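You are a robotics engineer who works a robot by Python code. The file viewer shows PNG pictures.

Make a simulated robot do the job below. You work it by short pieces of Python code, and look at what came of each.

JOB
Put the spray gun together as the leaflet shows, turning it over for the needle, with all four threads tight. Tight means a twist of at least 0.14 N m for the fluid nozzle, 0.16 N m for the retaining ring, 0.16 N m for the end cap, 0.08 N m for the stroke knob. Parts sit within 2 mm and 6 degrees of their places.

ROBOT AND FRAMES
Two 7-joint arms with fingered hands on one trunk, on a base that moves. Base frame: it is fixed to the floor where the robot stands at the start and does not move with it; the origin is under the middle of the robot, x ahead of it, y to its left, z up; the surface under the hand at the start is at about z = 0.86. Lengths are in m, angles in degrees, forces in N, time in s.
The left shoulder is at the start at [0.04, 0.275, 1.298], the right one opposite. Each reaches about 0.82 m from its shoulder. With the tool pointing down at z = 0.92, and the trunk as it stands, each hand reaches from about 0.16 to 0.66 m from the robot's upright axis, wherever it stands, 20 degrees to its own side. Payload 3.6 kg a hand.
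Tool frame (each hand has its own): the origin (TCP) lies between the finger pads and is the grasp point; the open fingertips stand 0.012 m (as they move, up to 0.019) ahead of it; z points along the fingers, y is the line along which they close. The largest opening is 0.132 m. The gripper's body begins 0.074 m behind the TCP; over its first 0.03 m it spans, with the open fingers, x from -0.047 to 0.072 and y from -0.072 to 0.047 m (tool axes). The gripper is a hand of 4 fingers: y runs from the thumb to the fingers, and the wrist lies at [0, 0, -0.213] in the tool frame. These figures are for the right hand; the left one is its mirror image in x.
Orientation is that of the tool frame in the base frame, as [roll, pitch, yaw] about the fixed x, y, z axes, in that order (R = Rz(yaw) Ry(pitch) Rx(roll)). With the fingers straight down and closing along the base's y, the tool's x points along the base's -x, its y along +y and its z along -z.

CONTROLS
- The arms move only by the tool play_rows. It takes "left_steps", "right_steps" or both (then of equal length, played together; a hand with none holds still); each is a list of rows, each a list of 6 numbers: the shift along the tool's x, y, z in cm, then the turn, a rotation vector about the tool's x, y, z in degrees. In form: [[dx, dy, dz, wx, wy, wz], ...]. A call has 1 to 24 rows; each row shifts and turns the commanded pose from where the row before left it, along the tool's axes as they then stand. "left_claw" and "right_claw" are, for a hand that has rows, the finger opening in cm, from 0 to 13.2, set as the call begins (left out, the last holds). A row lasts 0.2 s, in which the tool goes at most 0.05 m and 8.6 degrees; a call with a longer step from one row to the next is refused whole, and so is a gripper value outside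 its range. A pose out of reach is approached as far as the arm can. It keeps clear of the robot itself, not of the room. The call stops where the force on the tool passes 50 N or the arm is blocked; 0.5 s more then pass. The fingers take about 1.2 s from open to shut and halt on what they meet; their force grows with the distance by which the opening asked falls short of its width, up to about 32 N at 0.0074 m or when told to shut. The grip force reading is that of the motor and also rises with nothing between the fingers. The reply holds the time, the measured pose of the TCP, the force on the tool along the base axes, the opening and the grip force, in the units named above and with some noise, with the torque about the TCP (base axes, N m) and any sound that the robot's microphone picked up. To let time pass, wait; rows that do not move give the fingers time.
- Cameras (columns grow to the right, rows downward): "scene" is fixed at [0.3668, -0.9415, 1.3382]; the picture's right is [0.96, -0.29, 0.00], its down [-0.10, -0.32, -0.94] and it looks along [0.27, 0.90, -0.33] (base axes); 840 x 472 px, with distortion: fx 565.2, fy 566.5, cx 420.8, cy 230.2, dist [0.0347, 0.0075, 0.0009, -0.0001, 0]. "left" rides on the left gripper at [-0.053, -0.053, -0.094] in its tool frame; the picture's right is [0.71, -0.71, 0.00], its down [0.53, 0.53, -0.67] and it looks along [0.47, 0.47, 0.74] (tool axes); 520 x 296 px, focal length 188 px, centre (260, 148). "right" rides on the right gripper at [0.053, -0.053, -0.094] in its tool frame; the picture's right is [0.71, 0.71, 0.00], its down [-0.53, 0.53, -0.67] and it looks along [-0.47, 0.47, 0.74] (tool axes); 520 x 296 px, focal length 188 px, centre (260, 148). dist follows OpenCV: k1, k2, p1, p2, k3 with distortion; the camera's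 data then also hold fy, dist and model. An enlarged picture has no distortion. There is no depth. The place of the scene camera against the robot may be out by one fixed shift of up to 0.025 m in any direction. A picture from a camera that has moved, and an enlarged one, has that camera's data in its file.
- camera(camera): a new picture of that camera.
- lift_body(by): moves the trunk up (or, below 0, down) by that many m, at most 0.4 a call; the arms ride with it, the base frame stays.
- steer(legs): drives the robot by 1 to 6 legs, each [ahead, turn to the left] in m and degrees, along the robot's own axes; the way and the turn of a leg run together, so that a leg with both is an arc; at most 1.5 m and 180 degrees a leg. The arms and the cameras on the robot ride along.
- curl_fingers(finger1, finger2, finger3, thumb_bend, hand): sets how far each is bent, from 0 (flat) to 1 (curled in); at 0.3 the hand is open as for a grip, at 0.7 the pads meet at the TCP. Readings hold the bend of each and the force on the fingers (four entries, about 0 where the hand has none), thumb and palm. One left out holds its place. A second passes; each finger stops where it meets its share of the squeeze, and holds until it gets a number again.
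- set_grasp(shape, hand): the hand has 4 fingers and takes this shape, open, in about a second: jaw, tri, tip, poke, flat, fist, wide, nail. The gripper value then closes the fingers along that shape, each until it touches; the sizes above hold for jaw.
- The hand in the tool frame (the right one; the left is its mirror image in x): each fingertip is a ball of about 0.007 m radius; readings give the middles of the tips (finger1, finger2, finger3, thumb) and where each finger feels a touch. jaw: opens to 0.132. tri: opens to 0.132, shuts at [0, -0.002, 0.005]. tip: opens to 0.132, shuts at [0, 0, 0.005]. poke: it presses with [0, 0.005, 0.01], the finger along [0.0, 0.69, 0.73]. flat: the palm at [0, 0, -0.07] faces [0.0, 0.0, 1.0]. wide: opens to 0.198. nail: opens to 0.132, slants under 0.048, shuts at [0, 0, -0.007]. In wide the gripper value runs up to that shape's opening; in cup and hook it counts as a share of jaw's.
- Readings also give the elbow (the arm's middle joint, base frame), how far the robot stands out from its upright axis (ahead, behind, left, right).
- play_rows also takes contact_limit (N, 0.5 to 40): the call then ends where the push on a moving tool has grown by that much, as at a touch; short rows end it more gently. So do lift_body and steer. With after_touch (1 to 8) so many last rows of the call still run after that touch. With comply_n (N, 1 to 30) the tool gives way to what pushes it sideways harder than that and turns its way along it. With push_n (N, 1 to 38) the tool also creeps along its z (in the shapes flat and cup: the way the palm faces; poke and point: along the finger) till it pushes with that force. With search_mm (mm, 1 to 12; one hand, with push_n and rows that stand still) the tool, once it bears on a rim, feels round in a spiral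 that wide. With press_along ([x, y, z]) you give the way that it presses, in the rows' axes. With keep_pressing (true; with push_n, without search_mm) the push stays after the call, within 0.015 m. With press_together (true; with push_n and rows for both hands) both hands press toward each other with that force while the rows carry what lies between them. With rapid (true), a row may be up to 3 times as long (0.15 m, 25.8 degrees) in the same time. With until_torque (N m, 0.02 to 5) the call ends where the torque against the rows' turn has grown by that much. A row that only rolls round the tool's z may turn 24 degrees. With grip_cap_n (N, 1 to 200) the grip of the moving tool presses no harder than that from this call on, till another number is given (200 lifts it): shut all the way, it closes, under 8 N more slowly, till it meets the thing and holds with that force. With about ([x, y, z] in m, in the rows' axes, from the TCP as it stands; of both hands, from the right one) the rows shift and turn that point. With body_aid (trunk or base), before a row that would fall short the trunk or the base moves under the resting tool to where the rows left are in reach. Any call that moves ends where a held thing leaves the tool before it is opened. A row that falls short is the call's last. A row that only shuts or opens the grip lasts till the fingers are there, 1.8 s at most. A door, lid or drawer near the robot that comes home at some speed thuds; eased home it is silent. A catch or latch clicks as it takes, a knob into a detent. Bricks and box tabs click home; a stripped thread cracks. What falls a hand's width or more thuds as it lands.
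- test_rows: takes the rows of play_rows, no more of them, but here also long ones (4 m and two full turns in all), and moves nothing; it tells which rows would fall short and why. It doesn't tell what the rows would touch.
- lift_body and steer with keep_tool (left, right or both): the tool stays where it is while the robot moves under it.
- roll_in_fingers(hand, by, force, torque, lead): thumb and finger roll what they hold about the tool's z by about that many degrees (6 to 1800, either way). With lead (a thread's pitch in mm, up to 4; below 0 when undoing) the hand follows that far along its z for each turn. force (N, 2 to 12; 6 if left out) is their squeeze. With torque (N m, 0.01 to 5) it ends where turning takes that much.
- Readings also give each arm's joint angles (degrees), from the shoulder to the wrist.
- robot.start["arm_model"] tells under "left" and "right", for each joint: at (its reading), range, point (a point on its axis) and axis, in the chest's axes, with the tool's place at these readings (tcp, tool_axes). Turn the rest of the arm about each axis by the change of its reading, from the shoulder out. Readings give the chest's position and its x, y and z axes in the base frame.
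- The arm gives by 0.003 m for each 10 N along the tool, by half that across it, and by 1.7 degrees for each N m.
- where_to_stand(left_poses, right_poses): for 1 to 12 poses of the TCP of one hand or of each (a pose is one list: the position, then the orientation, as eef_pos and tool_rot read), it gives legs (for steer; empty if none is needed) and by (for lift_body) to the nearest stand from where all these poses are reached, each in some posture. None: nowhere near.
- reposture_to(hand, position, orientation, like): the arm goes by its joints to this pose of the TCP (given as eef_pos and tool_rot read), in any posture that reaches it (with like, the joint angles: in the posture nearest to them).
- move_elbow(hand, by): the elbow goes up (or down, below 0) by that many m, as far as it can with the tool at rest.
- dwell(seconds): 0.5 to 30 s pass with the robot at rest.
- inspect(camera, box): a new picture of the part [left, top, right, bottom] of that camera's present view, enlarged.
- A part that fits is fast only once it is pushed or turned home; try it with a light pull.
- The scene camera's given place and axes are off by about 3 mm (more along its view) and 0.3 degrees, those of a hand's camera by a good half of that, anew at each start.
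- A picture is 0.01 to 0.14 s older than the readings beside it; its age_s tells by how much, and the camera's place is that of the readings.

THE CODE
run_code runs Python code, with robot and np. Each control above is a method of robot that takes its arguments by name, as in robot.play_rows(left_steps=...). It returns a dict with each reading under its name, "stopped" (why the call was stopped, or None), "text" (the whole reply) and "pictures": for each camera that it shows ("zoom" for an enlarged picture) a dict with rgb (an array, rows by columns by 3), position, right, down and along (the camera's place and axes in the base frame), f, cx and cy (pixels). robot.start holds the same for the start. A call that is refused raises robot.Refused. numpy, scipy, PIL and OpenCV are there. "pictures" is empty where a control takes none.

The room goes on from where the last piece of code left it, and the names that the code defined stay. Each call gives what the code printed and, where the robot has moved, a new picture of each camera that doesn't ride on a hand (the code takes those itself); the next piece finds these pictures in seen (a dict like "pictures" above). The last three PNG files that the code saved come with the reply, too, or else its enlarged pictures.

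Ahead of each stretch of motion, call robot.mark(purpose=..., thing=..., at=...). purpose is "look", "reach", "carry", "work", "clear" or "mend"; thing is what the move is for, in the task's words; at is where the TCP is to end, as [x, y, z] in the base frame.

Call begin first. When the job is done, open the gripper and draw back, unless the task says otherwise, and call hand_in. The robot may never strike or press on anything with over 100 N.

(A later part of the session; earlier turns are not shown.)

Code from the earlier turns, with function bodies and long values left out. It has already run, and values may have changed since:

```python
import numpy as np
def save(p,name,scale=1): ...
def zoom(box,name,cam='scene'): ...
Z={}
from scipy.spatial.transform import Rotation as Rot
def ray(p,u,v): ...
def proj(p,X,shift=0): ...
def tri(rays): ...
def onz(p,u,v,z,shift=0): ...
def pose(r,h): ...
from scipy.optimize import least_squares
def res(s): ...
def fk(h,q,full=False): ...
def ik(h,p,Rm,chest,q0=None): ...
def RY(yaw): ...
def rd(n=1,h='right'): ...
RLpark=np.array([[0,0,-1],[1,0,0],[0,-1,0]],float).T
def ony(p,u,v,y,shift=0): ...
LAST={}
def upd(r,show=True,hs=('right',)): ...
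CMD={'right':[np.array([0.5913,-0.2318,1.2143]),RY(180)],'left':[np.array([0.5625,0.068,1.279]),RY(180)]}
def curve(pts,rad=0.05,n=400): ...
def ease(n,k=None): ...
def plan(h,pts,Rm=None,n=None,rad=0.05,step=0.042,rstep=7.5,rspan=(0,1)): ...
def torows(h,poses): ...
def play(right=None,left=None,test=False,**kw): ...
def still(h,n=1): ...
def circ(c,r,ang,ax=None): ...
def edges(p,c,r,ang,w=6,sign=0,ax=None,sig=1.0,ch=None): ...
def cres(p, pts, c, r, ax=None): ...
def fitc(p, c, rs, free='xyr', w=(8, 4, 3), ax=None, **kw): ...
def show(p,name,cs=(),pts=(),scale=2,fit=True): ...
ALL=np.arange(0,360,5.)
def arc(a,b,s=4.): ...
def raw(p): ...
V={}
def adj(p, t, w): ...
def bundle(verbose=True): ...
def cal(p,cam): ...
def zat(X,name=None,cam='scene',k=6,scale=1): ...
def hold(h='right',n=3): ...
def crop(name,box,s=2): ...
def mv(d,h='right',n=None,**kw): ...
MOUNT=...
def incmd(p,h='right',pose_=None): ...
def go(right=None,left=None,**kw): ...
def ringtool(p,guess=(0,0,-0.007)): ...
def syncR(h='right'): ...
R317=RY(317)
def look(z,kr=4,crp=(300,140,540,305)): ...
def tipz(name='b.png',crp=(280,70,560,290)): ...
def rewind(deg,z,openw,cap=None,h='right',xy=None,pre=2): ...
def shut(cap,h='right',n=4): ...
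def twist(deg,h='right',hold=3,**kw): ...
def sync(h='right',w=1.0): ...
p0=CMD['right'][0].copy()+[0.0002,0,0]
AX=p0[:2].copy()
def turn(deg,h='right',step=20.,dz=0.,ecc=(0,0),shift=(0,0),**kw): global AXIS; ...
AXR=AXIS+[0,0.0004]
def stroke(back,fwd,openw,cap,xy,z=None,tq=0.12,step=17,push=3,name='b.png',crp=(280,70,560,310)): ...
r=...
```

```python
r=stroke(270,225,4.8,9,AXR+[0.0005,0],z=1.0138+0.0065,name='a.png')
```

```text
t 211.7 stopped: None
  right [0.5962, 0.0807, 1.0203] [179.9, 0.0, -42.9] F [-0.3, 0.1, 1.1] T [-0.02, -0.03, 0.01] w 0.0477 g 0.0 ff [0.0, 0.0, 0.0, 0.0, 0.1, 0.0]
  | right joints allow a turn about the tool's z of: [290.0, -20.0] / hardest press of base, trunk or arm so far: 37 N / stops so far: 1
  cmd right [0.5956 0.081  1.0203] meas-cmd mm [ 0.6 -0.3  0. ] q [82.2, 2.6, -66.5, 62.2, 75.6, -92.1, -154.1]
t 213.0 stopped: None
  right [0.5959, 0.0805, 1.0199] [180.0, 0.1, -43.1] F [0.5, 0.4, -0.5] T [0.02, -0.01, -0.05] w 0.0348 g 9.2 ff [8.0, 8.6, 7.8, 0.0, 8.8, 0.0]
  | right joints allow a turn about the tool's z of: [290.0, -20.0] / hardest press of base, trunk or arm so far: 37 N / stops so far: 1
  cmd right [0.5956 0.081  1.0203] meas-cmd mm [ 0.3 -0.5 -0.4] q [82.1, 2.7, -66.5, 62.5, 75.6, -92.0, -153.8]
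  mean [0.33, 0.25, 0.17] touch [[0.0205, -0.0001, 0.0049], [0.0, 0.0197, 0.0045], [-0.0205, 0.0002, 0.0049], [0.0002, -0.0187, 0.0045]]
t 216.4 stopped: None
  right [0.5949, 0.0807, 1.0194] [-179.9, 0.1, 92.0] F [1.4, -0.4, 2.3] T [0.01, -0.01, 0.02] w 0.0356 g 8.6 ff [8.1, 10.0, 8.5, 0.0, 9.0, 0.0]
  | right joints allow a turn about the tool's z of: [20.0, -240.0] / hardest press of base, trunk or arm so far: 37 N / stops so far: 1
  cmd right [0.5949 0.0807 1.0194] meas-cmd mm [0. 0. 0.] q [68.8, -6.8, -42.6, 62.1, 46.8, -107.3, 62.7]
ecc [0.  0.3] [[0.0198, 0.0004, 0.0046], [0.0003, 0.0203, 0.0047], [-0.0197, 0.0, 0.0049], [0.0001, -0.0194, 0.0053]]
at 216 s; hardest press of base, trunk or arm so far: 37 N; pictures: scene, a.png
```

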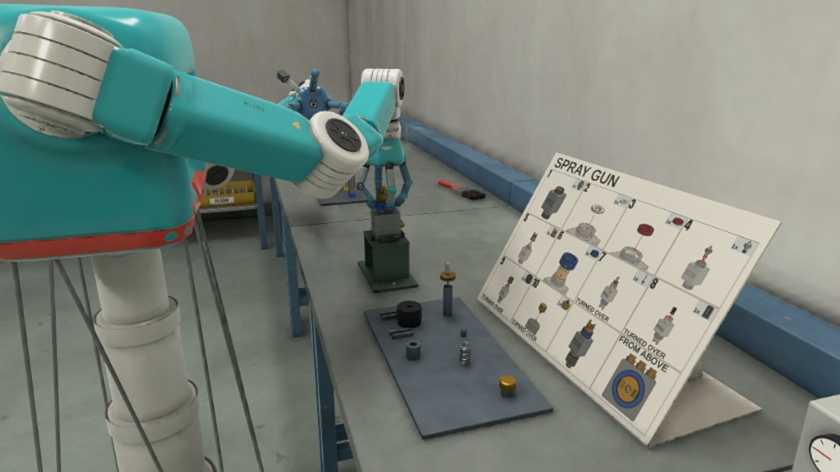

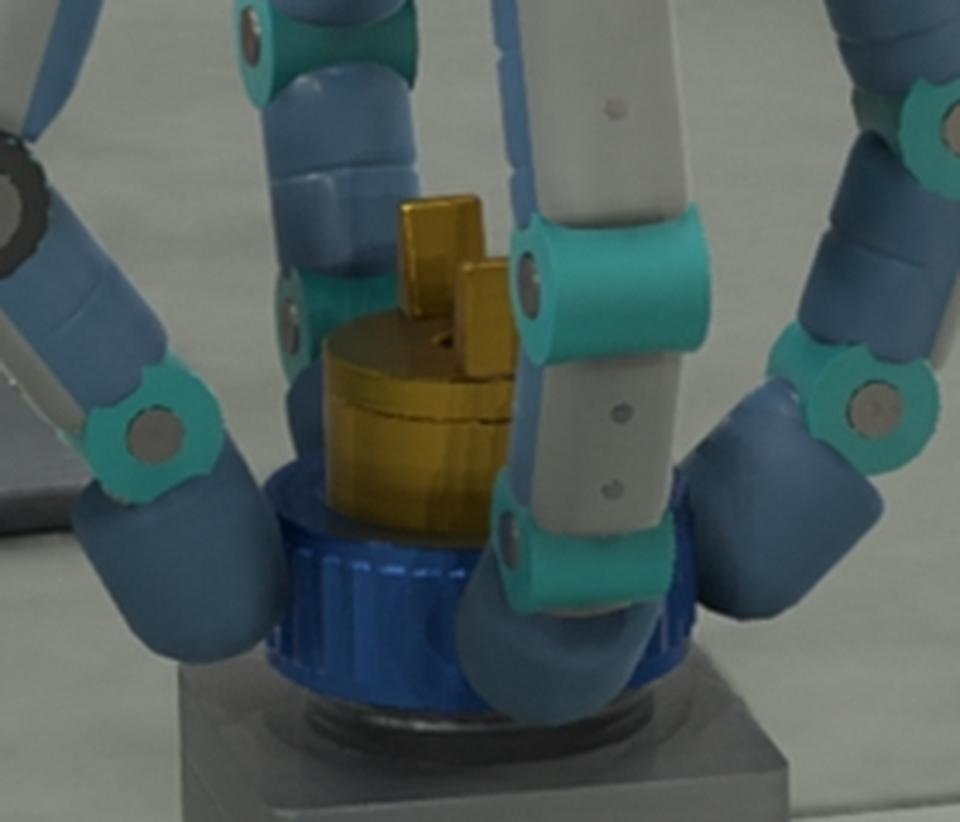

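```python
def stroke2(back,fwd,openw,cap,xy,z,pitch,tq=0.12,step=17,name='b.png',crp=(280,70,560,310)):
    rewind(back,z,openw,pre=2,xy=xy)
    r=shut(cap,n=3)
    t=np.array([x if x is not None else [np.nan]*3 for x in r['right_touch']]);e=((t[0,0]+t[2,0])*500,(t[1,1]+t[3,1])*500)
    e=(0,0) if np.isnan(e).any() else tuple(0.7*np.array(e))
    r=turn(fwd,dz=-pitch*fwd/360/1000,until_torque=tq,ecc=e,step=step)
    print('ecc',np.round(e,1),r.get('right_touch'));tipz(name,crp=crp);return r
AXR=AXR+[0.0005,0]
r=stroke2(225,250,4.8,9,AXR,1.0188,1.5,name='a.png')
if not r['stopped'] and r['right_joint angles'][1]>-6: r=stroke2(250,250,4.8,9,AXR,CMD['right'][0][2],1.5,name='b.png')
```

```text
t 220.3 stopped: None
  right [0.5944, 0.081, 1.0173] [179.7, 0.0, -42.9] F [-0.1, -0.4, -0.1] T [0.02, 0.02, 0.0] w 0.0472 g 0.0 ff [0.0, 0.1, 0.0, 0.0, 0.0, 0.0]
  | right joints allow a turn about the tool's z of: [270.0, -20.0] / hardest press of base, trunk or arm so far: 37 N / stops so far: 1
  cmd right [0.5956 0.081  1.0188] meas-cmd mm [-1.2 -0.  -1.5] q [81.1, 2.3, -66.0, 62.3, 74.3, -92.4, -154.2]
t 221.6 stopped: None
  right [0.5949, 0.0811, 1.0173] [179.7, 0.0, -43.2] F [0.4, -0.2, 0.5] T [0.0, 0.0, 0.01] w 0.0364 g 8.8 ff [7.4, 7.9, 7.0, 0.1, 7.6, 0.0]
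  | right joints allow a turn about the tool's z of: [270.0, -20.0] / hardest press of base, trunk or arm so far: 37 N / stops so far: 1
  cmd right [0.5956 0.081  1.0188] meas-cmd mm [-0.7  0.1 -1.5] q [81.1, 2.2, -65.9, 62.1, 74.2, -92.3, -154.1]
  mean [0.13, -0.1, 0.07] touch [[0.0205, -0.0002, 0.0048], [0.0002, 0.0197, 0.0052], [-0.02, 0.0003, 0.0053], [-0.0006, -0.0202, 0.0046]]
t 225.3 stopped: None
  right [0.5968, 0.0807, 1.015] [-179.9, 0.1, 66.8] F [-0.8, 2.9, -1.3] T [0.01, -0.01, 0.05] w 0.036 g 8.7 ff [7.4, 7.7, 7.0, 0.1, 8.6, 0.1]
  | right joints allow a turn about the tool's z of: [30.0, -270.0] / hardest press of base, trunk or arm so far: 37 N / stops so far: 1
  cmd right [0.5959 0.0808 1.0178] meas-cmd mm [ 0.9 -0.1 -2.8] q [68.6, -6.6, -43.3, 61.6, 47.1, -106.4, 87.7]
ecc [ 0.2 -0.2] [[0.02, -0.0004, 0.0045], [0.0003, 0.0198, 0.0051], [-0.0203, 0.0005, 0.0052], [-0.0004, -0.0201, 0.0047]]
at 225 s; hardest press of base, trunk or arm so far: 37 N; pictures: scene, a.png
```

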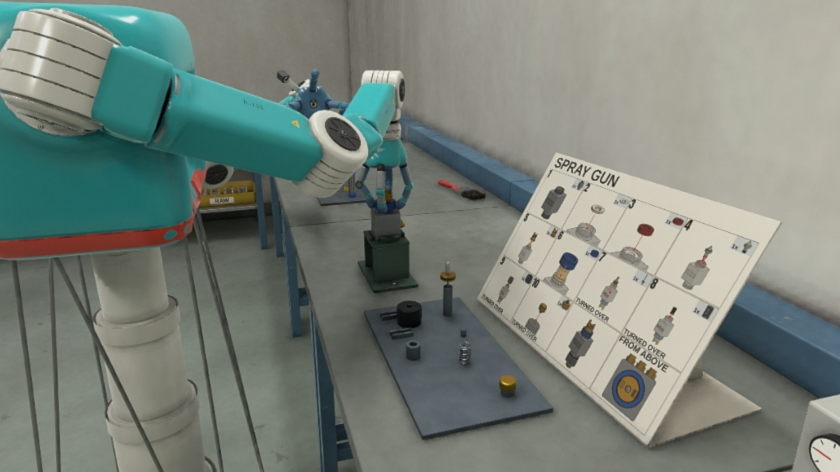

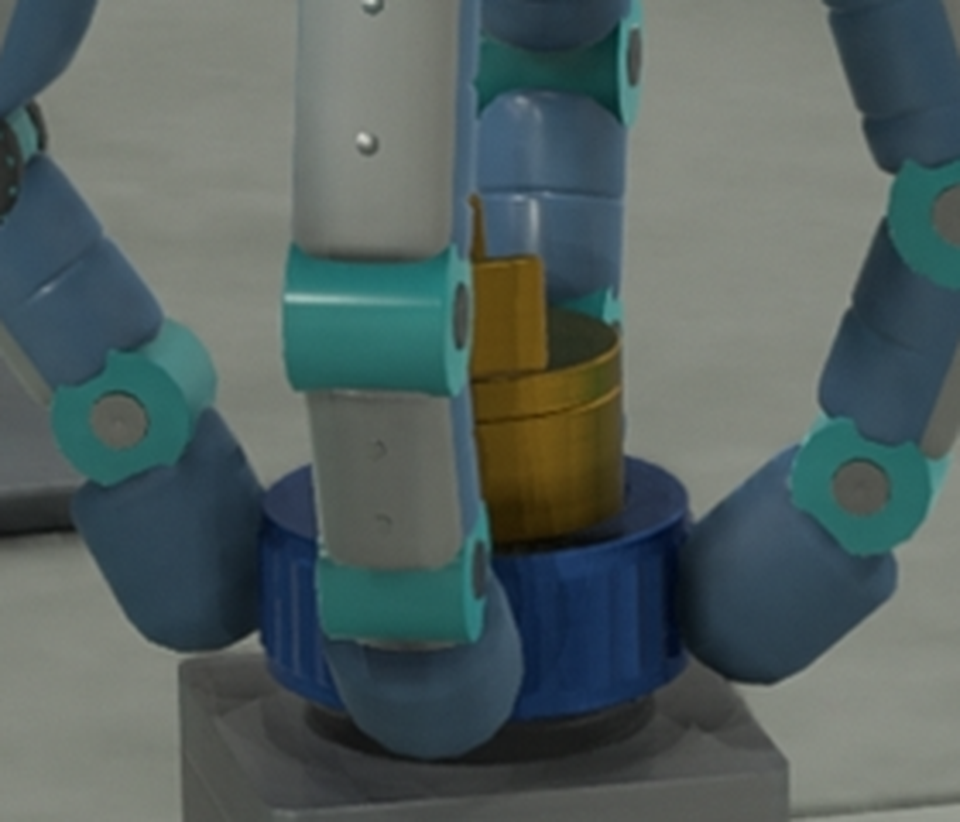

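```python
r=rewind(250,1.0182,4.8,pre=2,xy=AXR)
r=upd(robot.move_elbow(hand='right',by=0.04));print(r['right_joint angles'],r['right_elbow'])
r=shut(9,n=3)
r=turn(250,dz=-0.001,until_torque=0.12,step=15)
b=tipz('a.png',crp=(280,70,560,310))
```

```text
t 229.3 stopped: None
  right [0.5966, 0.0809, 1.0155] [179.8, 0.0, -42.8] F [-0.3, -0.9, 0.1] T [0.01, -0.03, 0.01] w 0.0471 g 0.1 ff [0.0, 0.0, 0.1, 0.0, 0.0, 0.0]
  | right joints allow a turn about the tool's z of: [290.0, -20.0] / hardest press of base, trunk or arm so far: 37 N / stops so far: 1
  cmd right [0.5956 0.081  1.0182] meas-cmd mm [ 1.  -0.1 -2.7] q [81.9, 2.5, -67.1, 62.1, 75.6, -91.4, -154.1]
t 230.3 stopped: None
  right [0.5965, 0.0804, 1.015] [179.8, 0.1, -43.1] F [0.1, -0.5, -0.9] T [0.0, 0.03, -0.04] w 0.0471 g 0.1 ff [0.1, 0.0, 0.0, 0.0, 0.0, 0.0]
  | hardest press of base, trunk or arm so far: 37 N / stops so far: 1
[89.1, 4.9, -78.9, 62.4, 88.4, -83.1, -152.6] [0.4899, -0.1875, 1.2656]
t 231.9 stopped: None
  right [0.5968, 0.0803, 1.0147] [179.9, 0.1, -43.1] F [0.5, 0.5, 0.2] T [0.01, 0.03, -0.01] w 0.035 g 8.6 ff [7.9, 8.6, 8.0, 0.0, 8.9, 0.0]
  | right joints allow a turn about the tool's z of: [320.0, -20.0] / hardest press of base, trunk or arm so far: 37 N / stops so far: 1
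  cmd right [0.5956 0.081  1.0182] meas-cmd mm [ 1.2 -0.7 -3.5] q [89.1, 4.9, -78.9, 62.4, 88.4, -83.1, -152.6]
  mean [-0.11, 0.14, 0.41] touch [[0.0185, -0.0008, 0.0051], [-0.0003, 0.0199, 0.0052], [-0.02, -0.0004, 0.0055], [-0.0004, -0.0205, 0.0043]]
t 234.8 stopped: stopped in row 13 (right hand): the torque grew by the amount asked; the commanded pose is now the measured one
  right [0.5957, 0.0813, 1.0154] [-179.9, -0.3, 166.0] F [-1.1, 0.6, 0.3] T [-0.01, 0.02, -0.2] w 0.035 g 9.0 ff [8.6, 9.0, 8.5, 0.1, 9.8, 0.1]
  | right joints allow a turn about the tool's z of: [170.0, -170.0] / hardest press of base, trunk or arm so far: 37 N / stops so far: 1 / stopped in row 13 (right hand): the torque grew by the amount asked; the commanded pose is now the measured one
  cmd right [0.5957 0.0813 1.0154] meas-cmd mm [0. 0. 0.] q [88.5, 4.8, -78.2, 62.3, 87.7, -83.5, -1.8]
at 235 s; hardest press of base, trunk or arm so far: 37 N; pictures: scene, a.png
```

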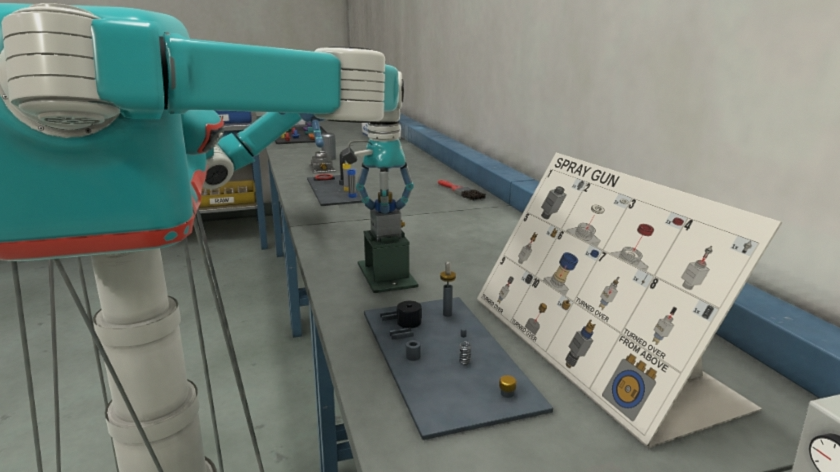

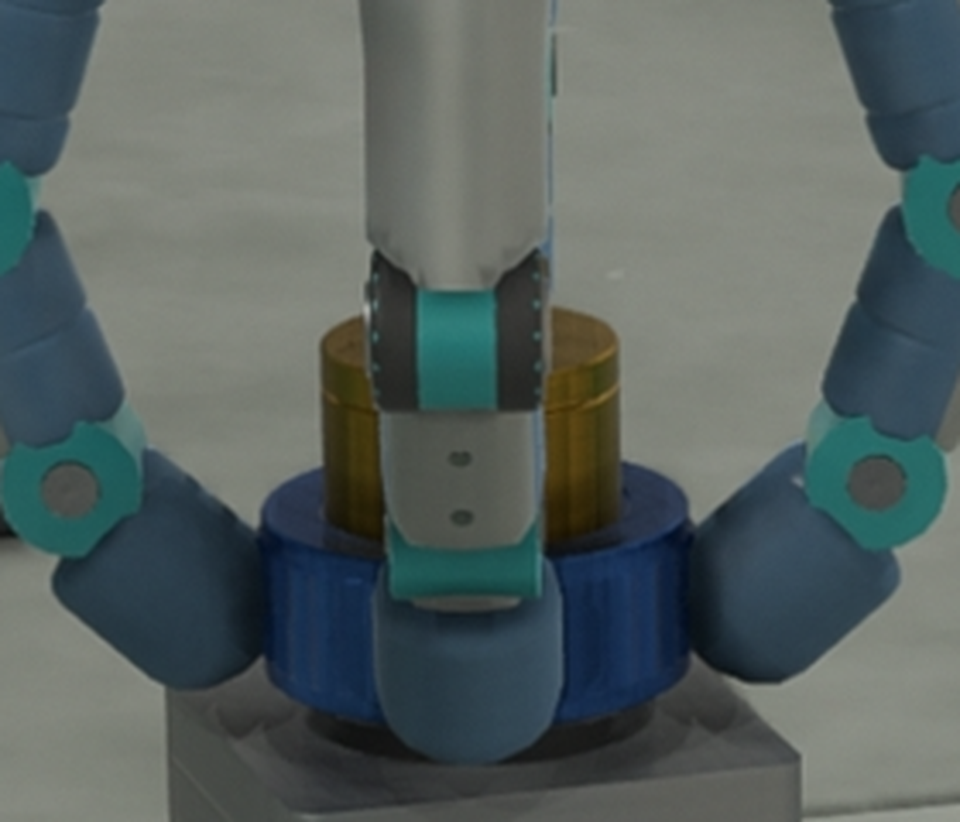

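```python
sync()
a=zat([0.595,0.082,1.02],'a.png','right',k=3,scale=2);c=zat([0.595,0.082,1.02],'c.png','left',scale=2)
def ang(p,u1,u2,z,s=2):
    h1=onz(p,u1[0]/s,u1[1]/s,z);h2=onz(p,u2[0]/s,u2[1]/s,z);d=h2-h1;return np.degrees(np.arctan2(d[1],d[0]))
```

```text
at 235 s; hardest press of base, trunk or arm so far: 37 N; pictures: a.png, c.png
```

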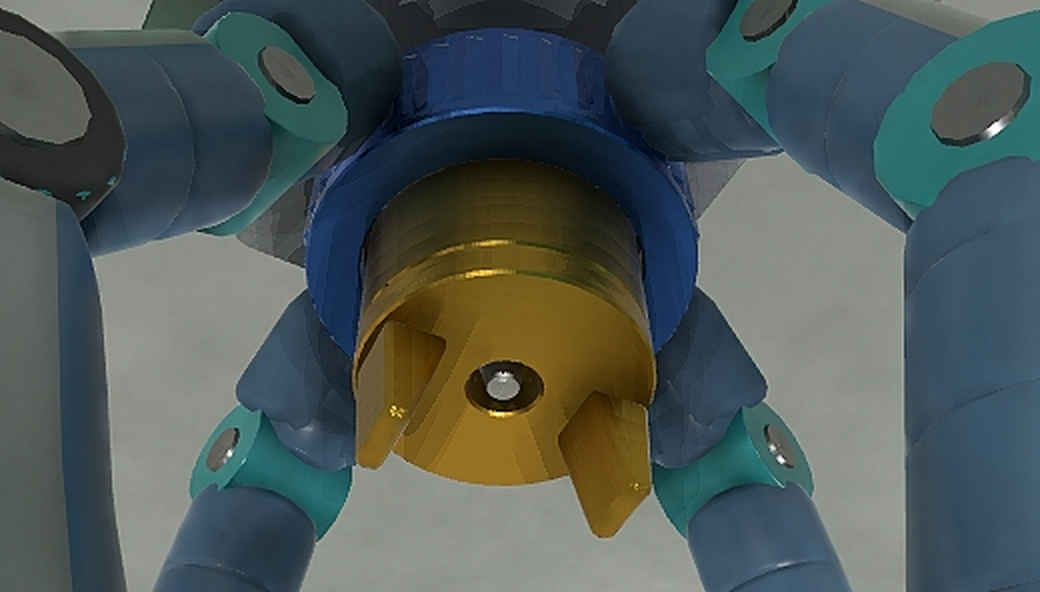

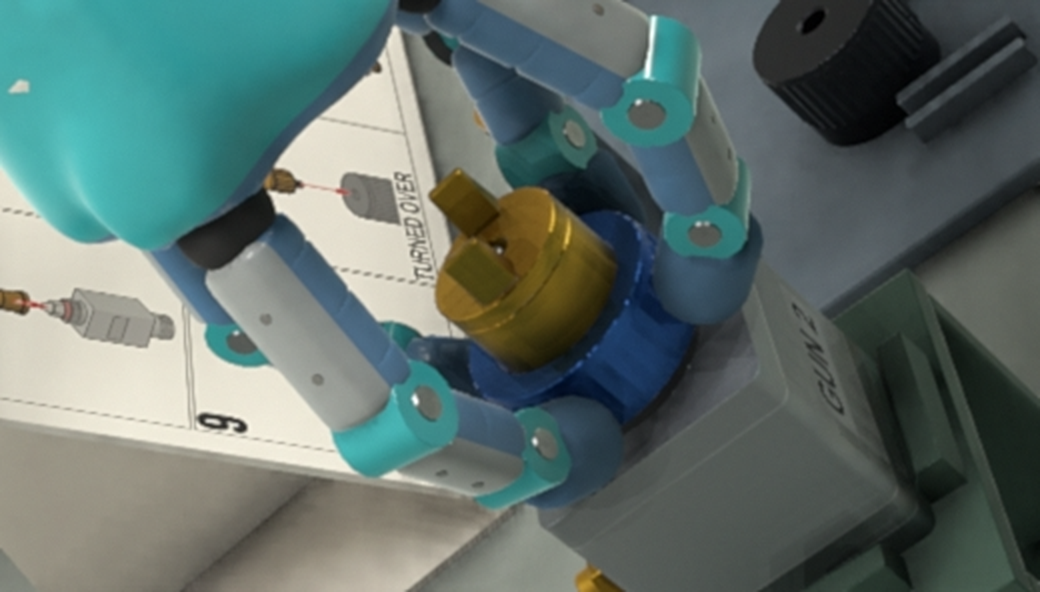

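```python
ac=incmd(a);print(ang(ac,(384,438),(620,511),1.045),ang(ac,(245,243),(303,264),0.9945))
CMD['right'][1]=RY(166.0)
r=twist(12,until_torque=0.5)
b=tipz('b.png',crp=(280,70,560,310));a=zat([0.595,0.082,1.02],'a.png','right',k=3,scale=2)
```

```text
95.63185359408764 94.79231997483055
t 237.4 stopped: None
  right [0.5957, 0.0813, 1.0154] [-179.9, -0.4, 155.1] F [1.6, -1.0, 2.1] T [0.0, -0.02, 0.29] w 0.0345 g 8.9 ff [8.1, 8.6, 8.9, 0.0, 9.8, 0.1]
  | right joints allow a turn about the tool's z of: [160.0, -180.0] / hardest press of base, trunk or arm so far: 37 N / stops so far: 1
  cmd right [0.5957 0.0813 1.0154] meas-cmd mm [0. 0. 0.] q [88.2, 4.7, -77.6, 62.3, 87.3, -83.8, 9.1]
[('right_mean force', [0.22, -0.98, 1.55]), ('right_touch', [[0.0202, 0.0003, 0.0054], [-0.0007, 0.0193, 0.0048], [-0.0197, 0.0005, 0.0046], [0.0001, -0.0206, 0.005]])]
at 237 s; hardest press of base, trunk or arm so far: 37 N; pictures: scene, b.png, a.png
```

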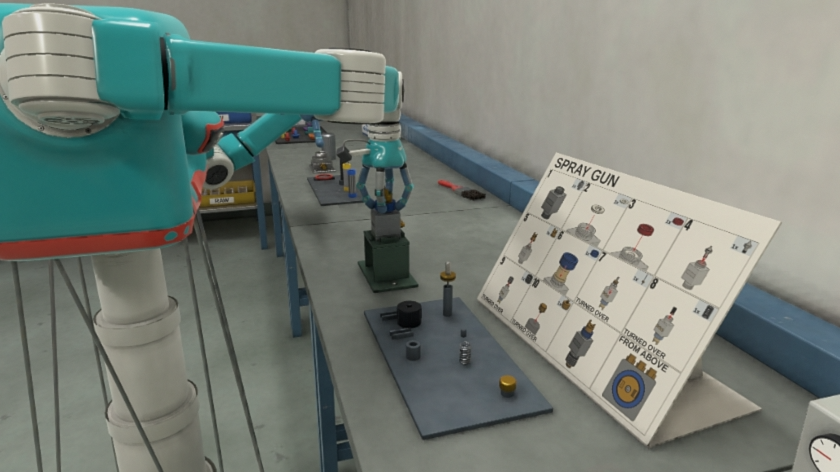

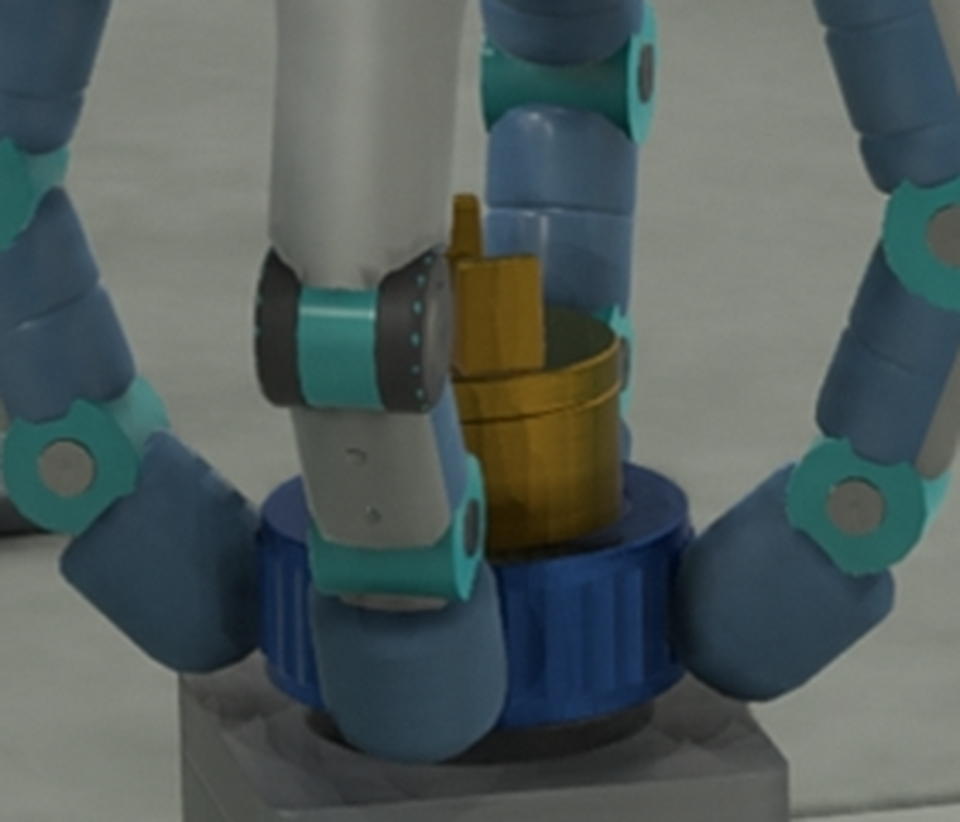

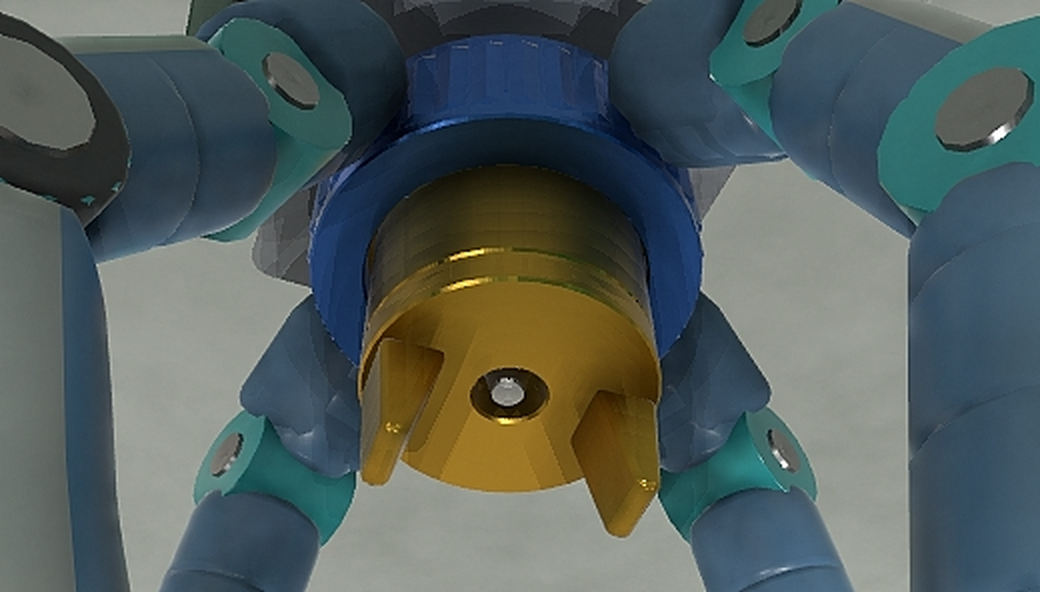

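```python
st=cal(V['s_stand'][0],'scene')
for n,uv,y in [('blk top L',(376,98),0.0575),('blk top R',(493,87),0.0575),('blk bot L',(377,215),0.0575),('plate L',(363,238),0.045),('plate R',(533,219),0.045),('plate under',(363,250),0.045),('fence L',(401,204),0.051),('fence R',(484,196),0.051),('port',(510,138),0.067),('port top',(497,125),0.067),('port bot',(497,152),0.067)]:
    print(n,ony(st,*uv,y))
RX90=Rot.from_euler('x',90,degrees=True).as_matrix()
sv=[CMD['right'][0].copy(),CMD['right'][1].copy()]
CMD['right']=[sv[0]+[0,0,0.05],RY(162)]
RH=RX90@RY(161);HP=np.array([0.55,0.0,1.14])
pp=plan('right',[[0.59,0.07,1.11],HP],RH,rad=0.04);print(len(pp))
CMD['right']=sv
play(right=[(sv[0]+[0,0,0.05],RY(162))]+pp,test=True)
q,e=ik('right',HP,RH,np.array([0.15,0,1.269]),[80,30,-60,90,60,-60,0]);print(np.round(q),e)
print(LAST['left_joint angles'],pose(LAST,'left'))
```

```text
blk top L [0.5702 0.0575 0.9957]
blk top R [0.6196 0.0575 0.9959]
blk bot L [0.5692 0.0575 0.9446]
plate L [0.5605 0.045  0.94  ]
plate R [0.633  0.045  0.9405]
plate under [0.5604 0.045  0.9347]
fence L [0.5781 0.051  0.9509]
fence R [0.6135 0.051  0.9507]
port [0.6292 0.067  0.9695]
port top [0.6236 0.067  0.9758]
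port bot [0.6234 0.067  0.9638]
16
every row is in reach
right fingertips at the last pose, as now bent (base frame): [[0.525, 0.005, 1.146], [0.556, 0.005, 1.161], [0.571, 0.004, 1.131], [0.54, 0.005, 1.116]]
[ 26.  21. -23. 108. 101. -56. -34.] 0.00015954667381775075
[10.0, 33.7, 22.3, 105.0, -52.8, 96.6, -145.9] (array([0.4989, 0.3019, 1.1694]), array([[ 0.    ,  1.    ,  0.0035],
       [ 0.    ,  0.0035, -1.    ],
       [-1.    ,  0.    , -0.    ]]))
at 237 s; hardest press of base, trunk or arm so far: 37 N; pictures: scene
```

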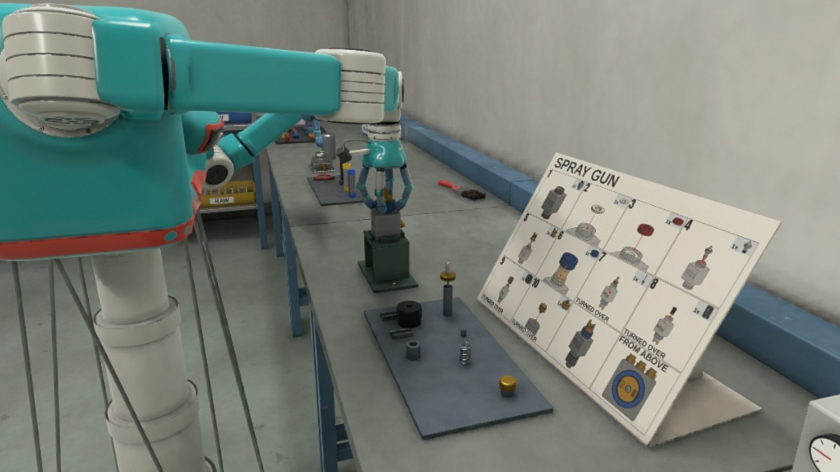

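```python
robot.mark(purpose='carry',thing='spray gun body: turn it over',at=list(HP))
p=CMD['right'][0].copy();R161=RY(161.5)
r=go(right=[(p,RY(158)),(p,R161),(p,R161),(p,R161)],right_claw=0,grip_cap_n=26)
print(r.get('right_mean force'),r.get('right_touch'))
r=go(right=[(p+[0,0,z/1000],R161) for z in (3,8,13,18,23,28,33,38,43)],contact_limit=16)
print(r.get('right_touch'))
b=zat([0.595,0.082,0.99],'b.png',scale=1.5);c=zat([0.595,0.082,0.99],'c.png','left',k=4,scale=2)
```

```text
t 238.3 stopped: None
  right [0.5961, 0.0812, 1.015] [180.0, 0.2, 160.7] F [-0.2, -1.5, 0.5] T [0.01, -0.03, -0.07] w 0.0348 g 25.9 ff [22.9, 24.2, 23.3, 0.1, 25.7, 0.0]
  | right joints allow a turn about the tool's z of: [170.0, -170.0] / hardest press of base, trunk or arm so far: 37 N / stops so far: 1
  cmd right [0.5957 0.0813 1.0154] meas-cmd mm [ 0.4 -0.1 -0.4] q [88.2, 4.7, -77.8, 62.7, 86.7, -83.7, 3.9]
[0.22, -0.5, -0.44] [[0.0201, -0.0001, 0.0049], [0.0004, 0.0198, 0.0058], [-0.0204, -0.0009, 0.0053], [0.0008, -0.0197, 0.0047]]
t 240.6 stopped: None
  right [0.5956, 0.0802, 1.0556] [180.0, 0.1, 160.7] F [-0.1, 0.0, -5.1] T [0.0, -0.01, -0.04] w 0.0348 g 25.7 ff [22.9, 24.1, 23.2, 0.0, 25.3, 0.1]
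  | right joints allow a turn about the tool's z of: [160.0, -170.0] / hardest press of base, trunk or arm so far: 37 N / stops so far: 1
  cmd right [0.5957 0.0813 1.0584] meas-cmd mm [-0.1 -1.1 -2.8] q [91.6, 6.5, -74.5, 64.5, 88.8, -87.7, 4.5]
[[0.0196, -0.0005, 0.005], [0.0004, 0.0199, 0.0053], [-0.0198, -0.0003, 0.0052], [-0.0002, -0.0202, 0.0044]]
at 241 s; hardest press of base, trunk or arm so far: 37 N; pictures: scene, b.png, c.png
```

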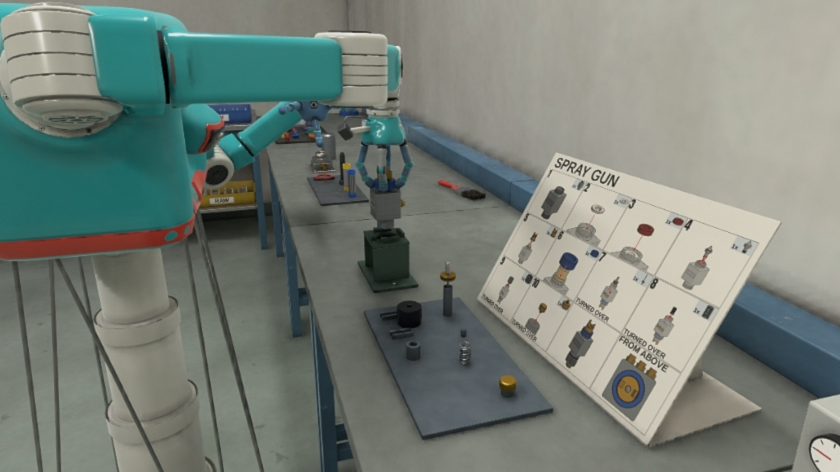

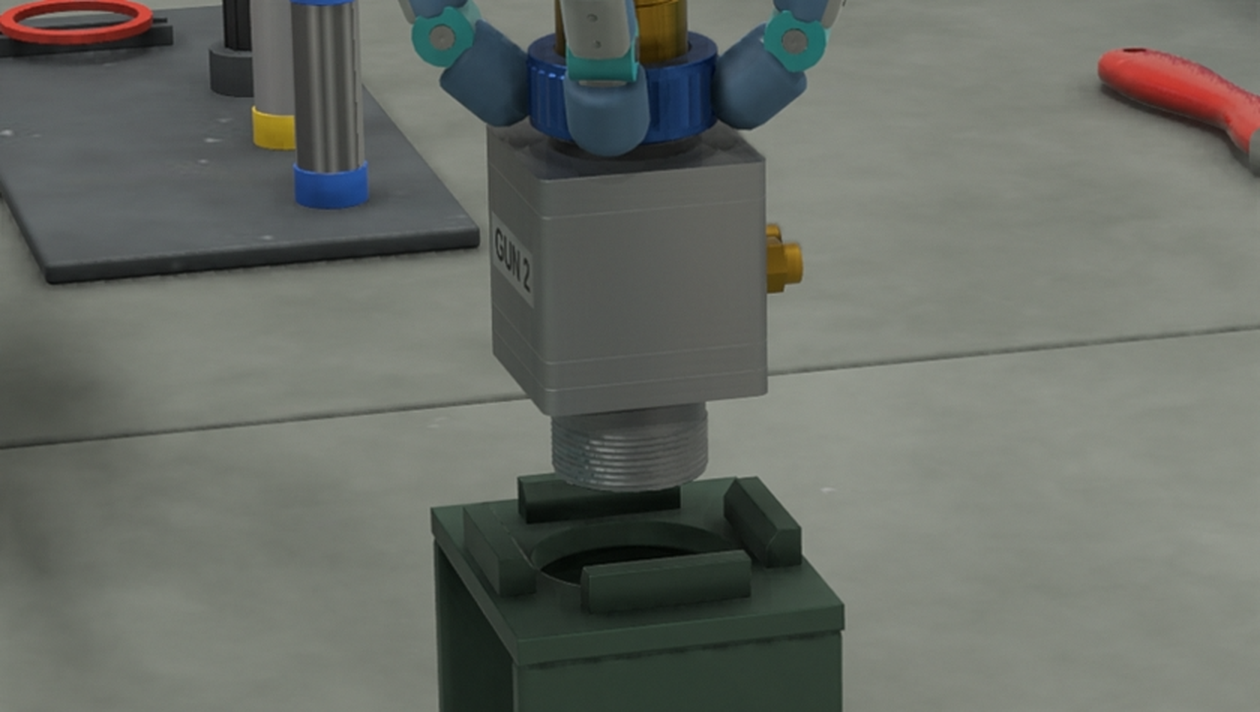

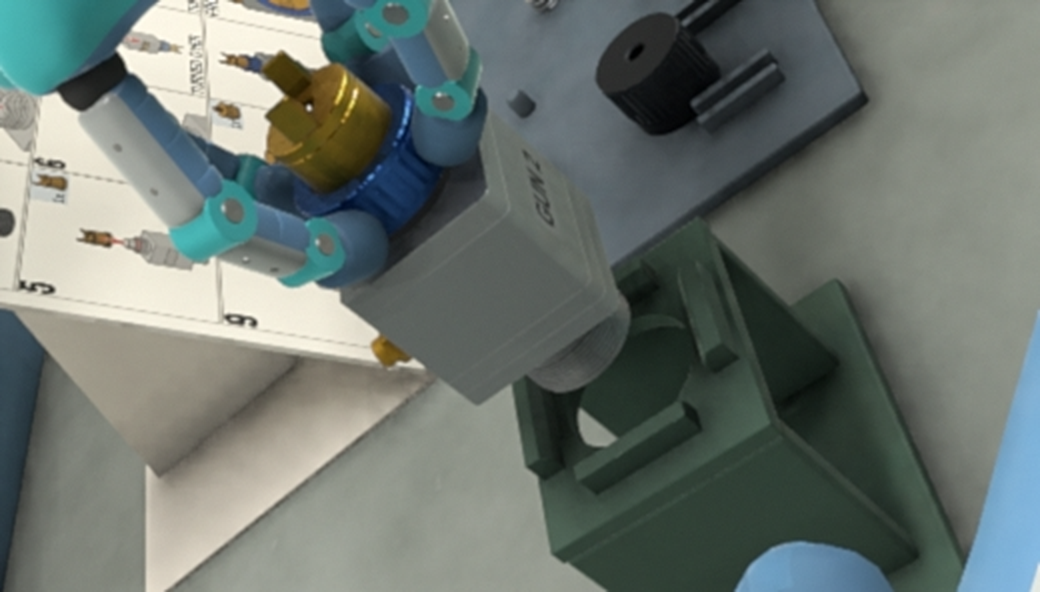

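```python
Z['stand_s']=b;Z['stand_l']=c
sync();sync('left',0.6)
RH=RX90@RY(160.7-1.5)
pr_=plan('right',[[0.59,0.07,1.115],HP],RH,rad=0.04,rspan=(0.05,1),n=18)
pl_=plan('left',[0.55,0.135,1.139],RLpark,n=18)
r=go(right=pr_,left=pl_,left_claw=7.6)
print(r.get('right_touch'))
sync();sync('left',0.6)
c=zat([0.55,0.08,1.14],'c.png','left',k=2.5,scale=2);b=zat([0.55,0.06,1.14],'b.png',k=4,scale=1.5);a=zat([0.55,0.04,1.14],'a.png','right',k=2,scale=2)
```

```text
t 245.0 stopped: None
  right [0.5505, 0.0008, 1.1405] [90.0, -20.7, -179.9] F [-0.9, -0.6, -5.3] T [-0.16, 0.01, 0.02] w 0.0347 g 25.5 ff [22.4, 23.2, 24.0, 0.1, 27.8, 0.0]
  left [0.55, 0.1343, 1.1374] [-128.6, 89.9, 140.8] F [-0.9, -0.5, 0.0] T [0.0, -0.02, -0.02] w 0.0756 g 0.0 ff [0.1, 0.1, 0.0, 0.0, 0.1, 0.0]
  | left joints allow a turn about the tool's z of: [30.0, -360.0] / right joints allow a turn about the tool's z of: [240.0, -140.0] / hardest press of base, trunk or arm so far: 37 N / stops so far: 1
  cmd right [0.55 0.   1.14] meas-cmd mm [0.5 0.8 0.5] q [31.7, 32.1, -34.2, 108.6, 113.4, -42.7, -37.9]
  cmd left [0.55  0.135 1.139] meas-cmd mm [ 0.  -0.7 -1.6] q [17.4, 19.7, 2.0, 107.3, -72.6, 81.6, -146.4]
[[0.0202, 0.0009, 0.0056], [-0.0004, 0.02, 0.0051], [-0.0197, -0.0006, 0.0053], [0.0005, -0.0201, 0.0053]]
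at 245 s; hardest press of base, trunk or arm so far: 37 N; pictures: scene, c.png, b.png, a.png
```

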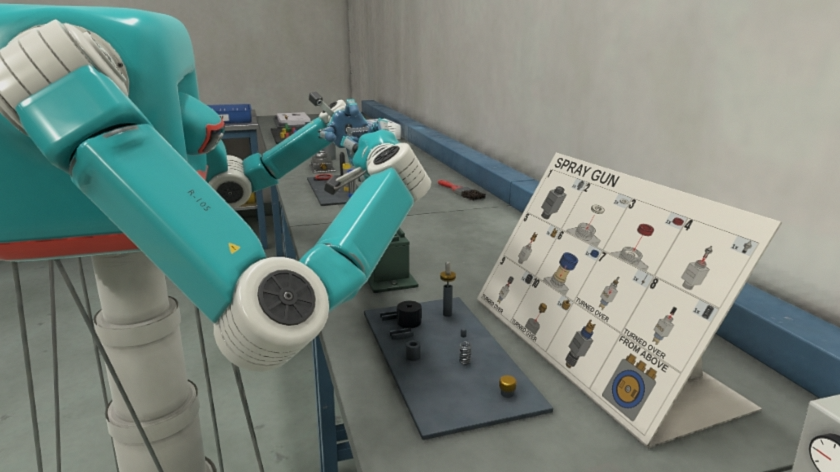

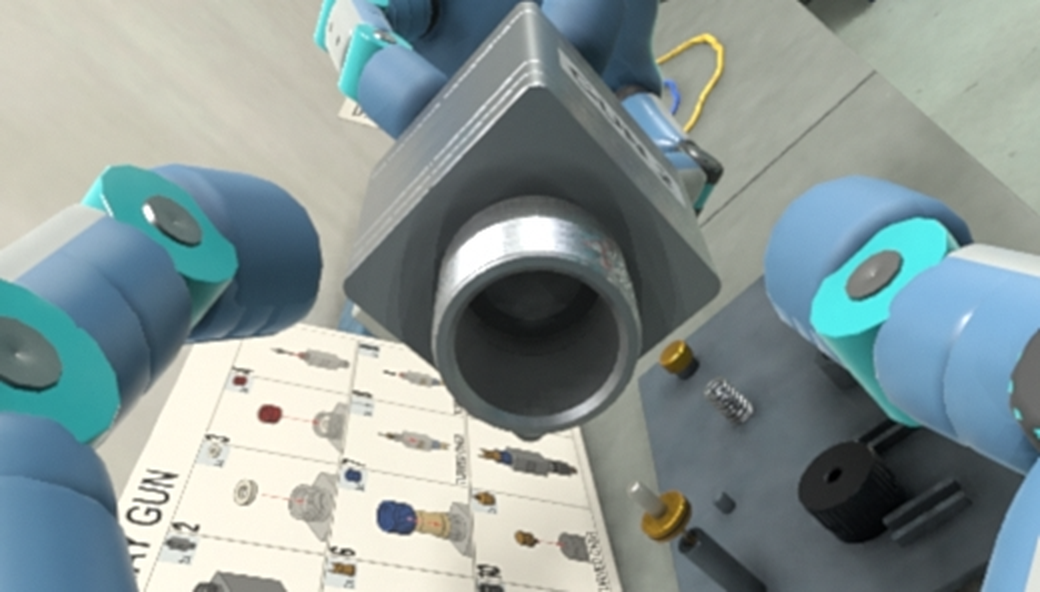

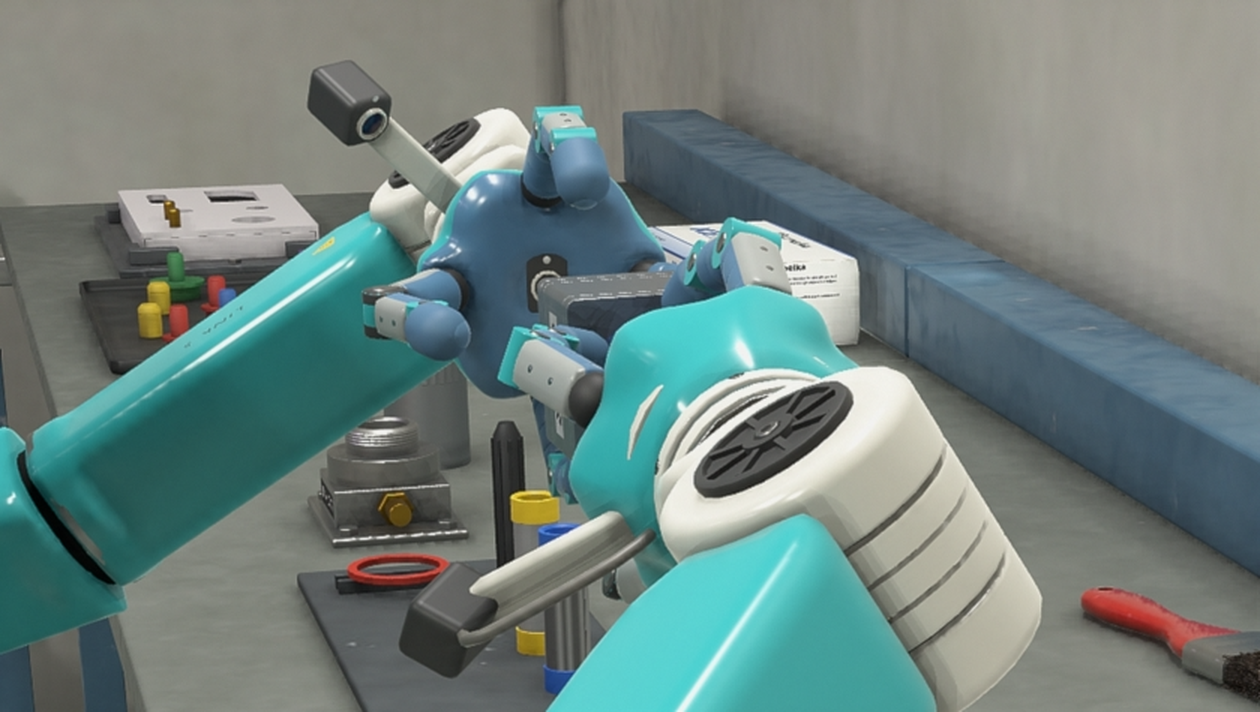

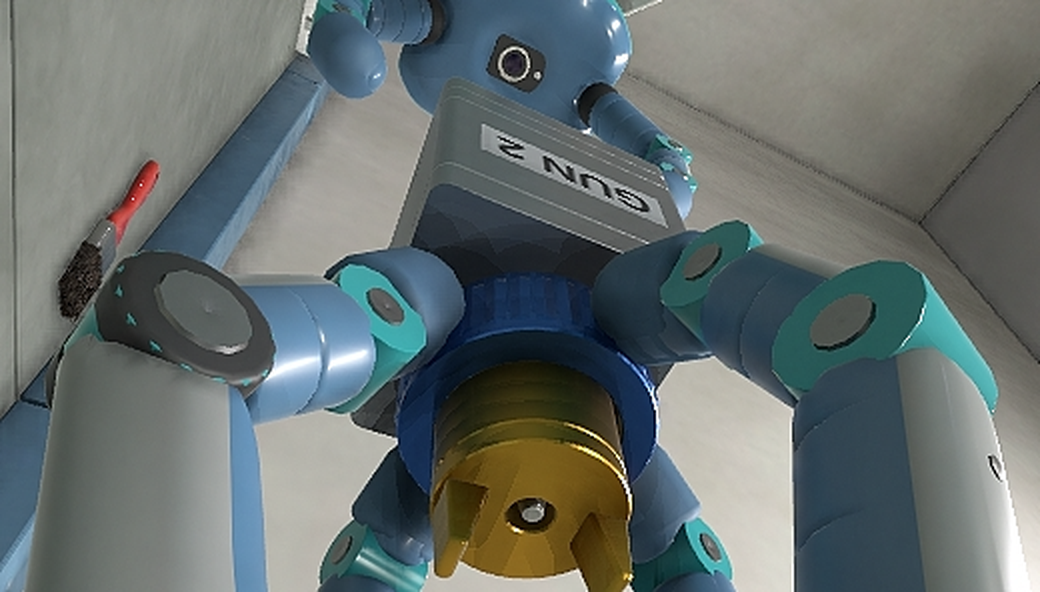

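```python
cl=incmd(c,'left');P,R=CMD['left']
print([np.round(proj(cl,P+R@np.array(t))*2) for t in LAST['left_fingertips']],proj(cl,P+R@[0,0,0.005])*2)
pf=robot.camera(camera='left')['pictures']['left'];save(pf,'a.png',2)
pfc=incmd(pf,'left');print([np.round(proj(pfc,P+R@np.array(t))*2) for t in LAST['left_fingertips']],proj(pfc,P+R@[0,0,0.005])*2)
def blockfit(pic,h,pts,z0,extra=()):
    P,R=CMD[h];hd=0.0337/np.sqrt(2)
    def model(x):
        Q=R@Rot.from_rotvec(np.radians(x[3:6])).as_matrix();o=P+R@(x[:3]/1000)
        return o,Q
    def f(x):
        o,Q=model(x)
        return np.concatenate([proj(pic,o+Q@np.array([m[0]*hd,m[1]*hd,m[2]]))*2-np.array(uv) for m,uv in pts]+[x[3:5]*1.0])
    s=least_squares(f,[0,0,z0,0,0,0]);print('block in tool',np.round(s.x,2),np.round(s.fun,1));return s.x
x=blockfit(cl,'left',[((-1,-1,0),(535,84)),((-1,1,0),(345,287)),((1,-1,0),(721,285)),((1,1,0),(530,440)),((-1,-1,0.0533),(528,2))],62)
cb,rr=fitc(cl,P+R@np.array([x[0],x[1],x[2]-20.5])/1000,[(0.0133,0,ALL,0)],ax=[0,1,0],free='xzr',w=(8,4,2));print(R.T@(cb-P)*1000)
show(cl,'c.png')
```

```text
[array([240., 260.]), array([321., 648.]), array([727., 648.]), array([806., 264.])] [525.9856 488.2483]
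[array([406., 175.]), array([438., 330.]), array([600., 330.]), array([632., 176.])] [519.9943 266.0929]
block in tool [ 0.92 -0.84 64.74 -0.23 -1.27  0.29] [ 0.1 -0.5 -0.1 -0.2 -1.4  0.5  1.2  0.5  0.2 -0.2 -0.2 -1.3]
fit [ 548.96   90.35 1136.1 ] r [13.47] med px 0.23 n 71
[ 1.894  -0.5734 44.2428]
at 245 s; hardest press of base, trunk or arm so far: 37 N; pictures: a.png, c.png
```

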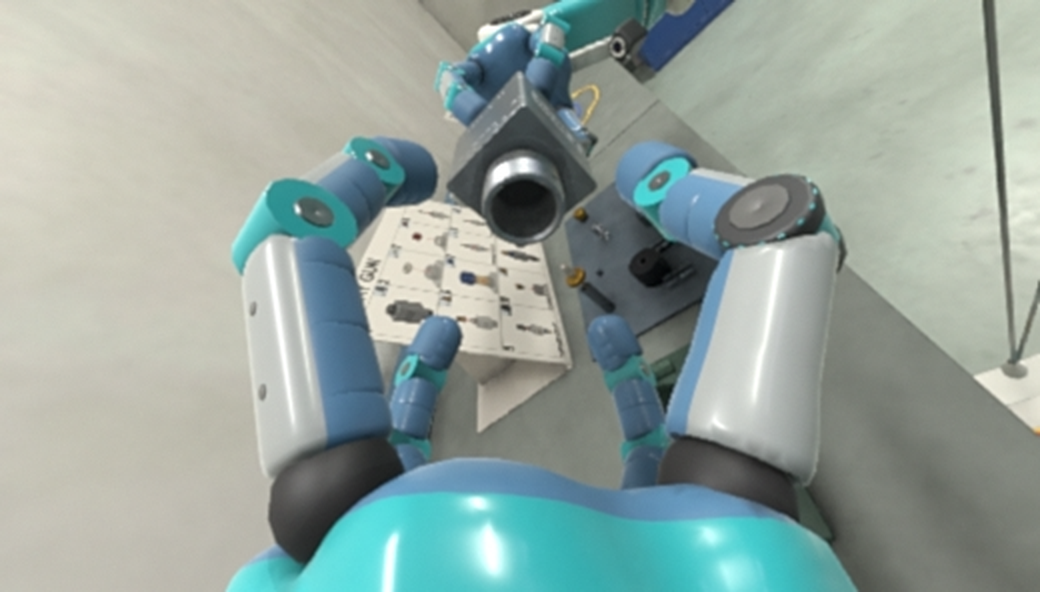

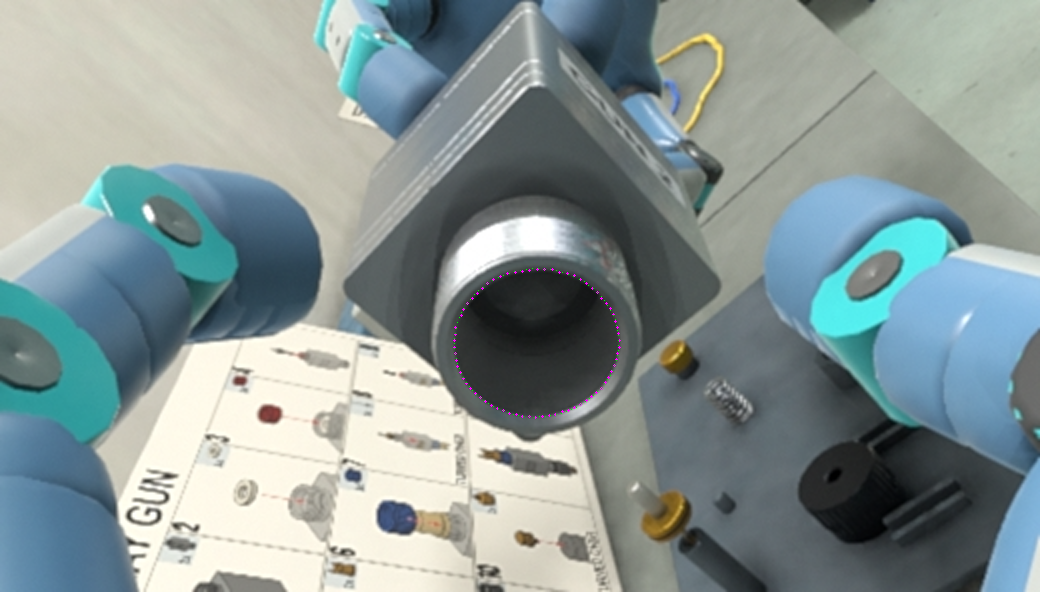

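```python
MOUNT['left']['position']=MOUNT['left']['position']-0.0018*MOUNT['left']['right']
P,R=CMD['left'];RLg=R@Rot.from_rotvec(np.radians([-0.2,-1.5,0.3])).as_matrix();PLg=P+R@np.array([-0.0004,0.0003,0.0665])
robot.mark(purpose='reach',thing='spray gun body (rear end), to turn it over',at=list(PLg))
r=go(left=plan('left',PLg,RLg,step=0.016),left_claw=6.4)
c=zat([0.55,0.07,1.14],'c.png','left',k=1.6,scale=2);a=zat([0.55,0.05,1.14],'a.png','right',k=2.5,scale=2)
cl=incmd(c,'left')
```

```text
t 246.9 stopped: None
  left [0.5497, 0.0679, 1.1389] [12.4, 88.3, -77.4] F [-0.4, 0.0, -1.2] T [0.0, 0.03, -0.01] w 0.0646 g 0.0 ff [0.0, 0.0, 0.0, 0.1, 0.0, 0.0]
  | left joints allow a turn about the tool's z of: [20.0, -360.0] / hardest press of base, trunk or arm so far: 37 N / stops so far: 1
  cmd left [0.5496 0.0681 1.1384] meas-cmd mm [ 0.1 -0.2  0.5] q [18.6, 13.7, -5.3, 108.7, -79.8, 74.7, -145.5]
at 247 s; hardest press of base, trunk or arm so far: 37 N; pictures: scene, c.png, a.png
```

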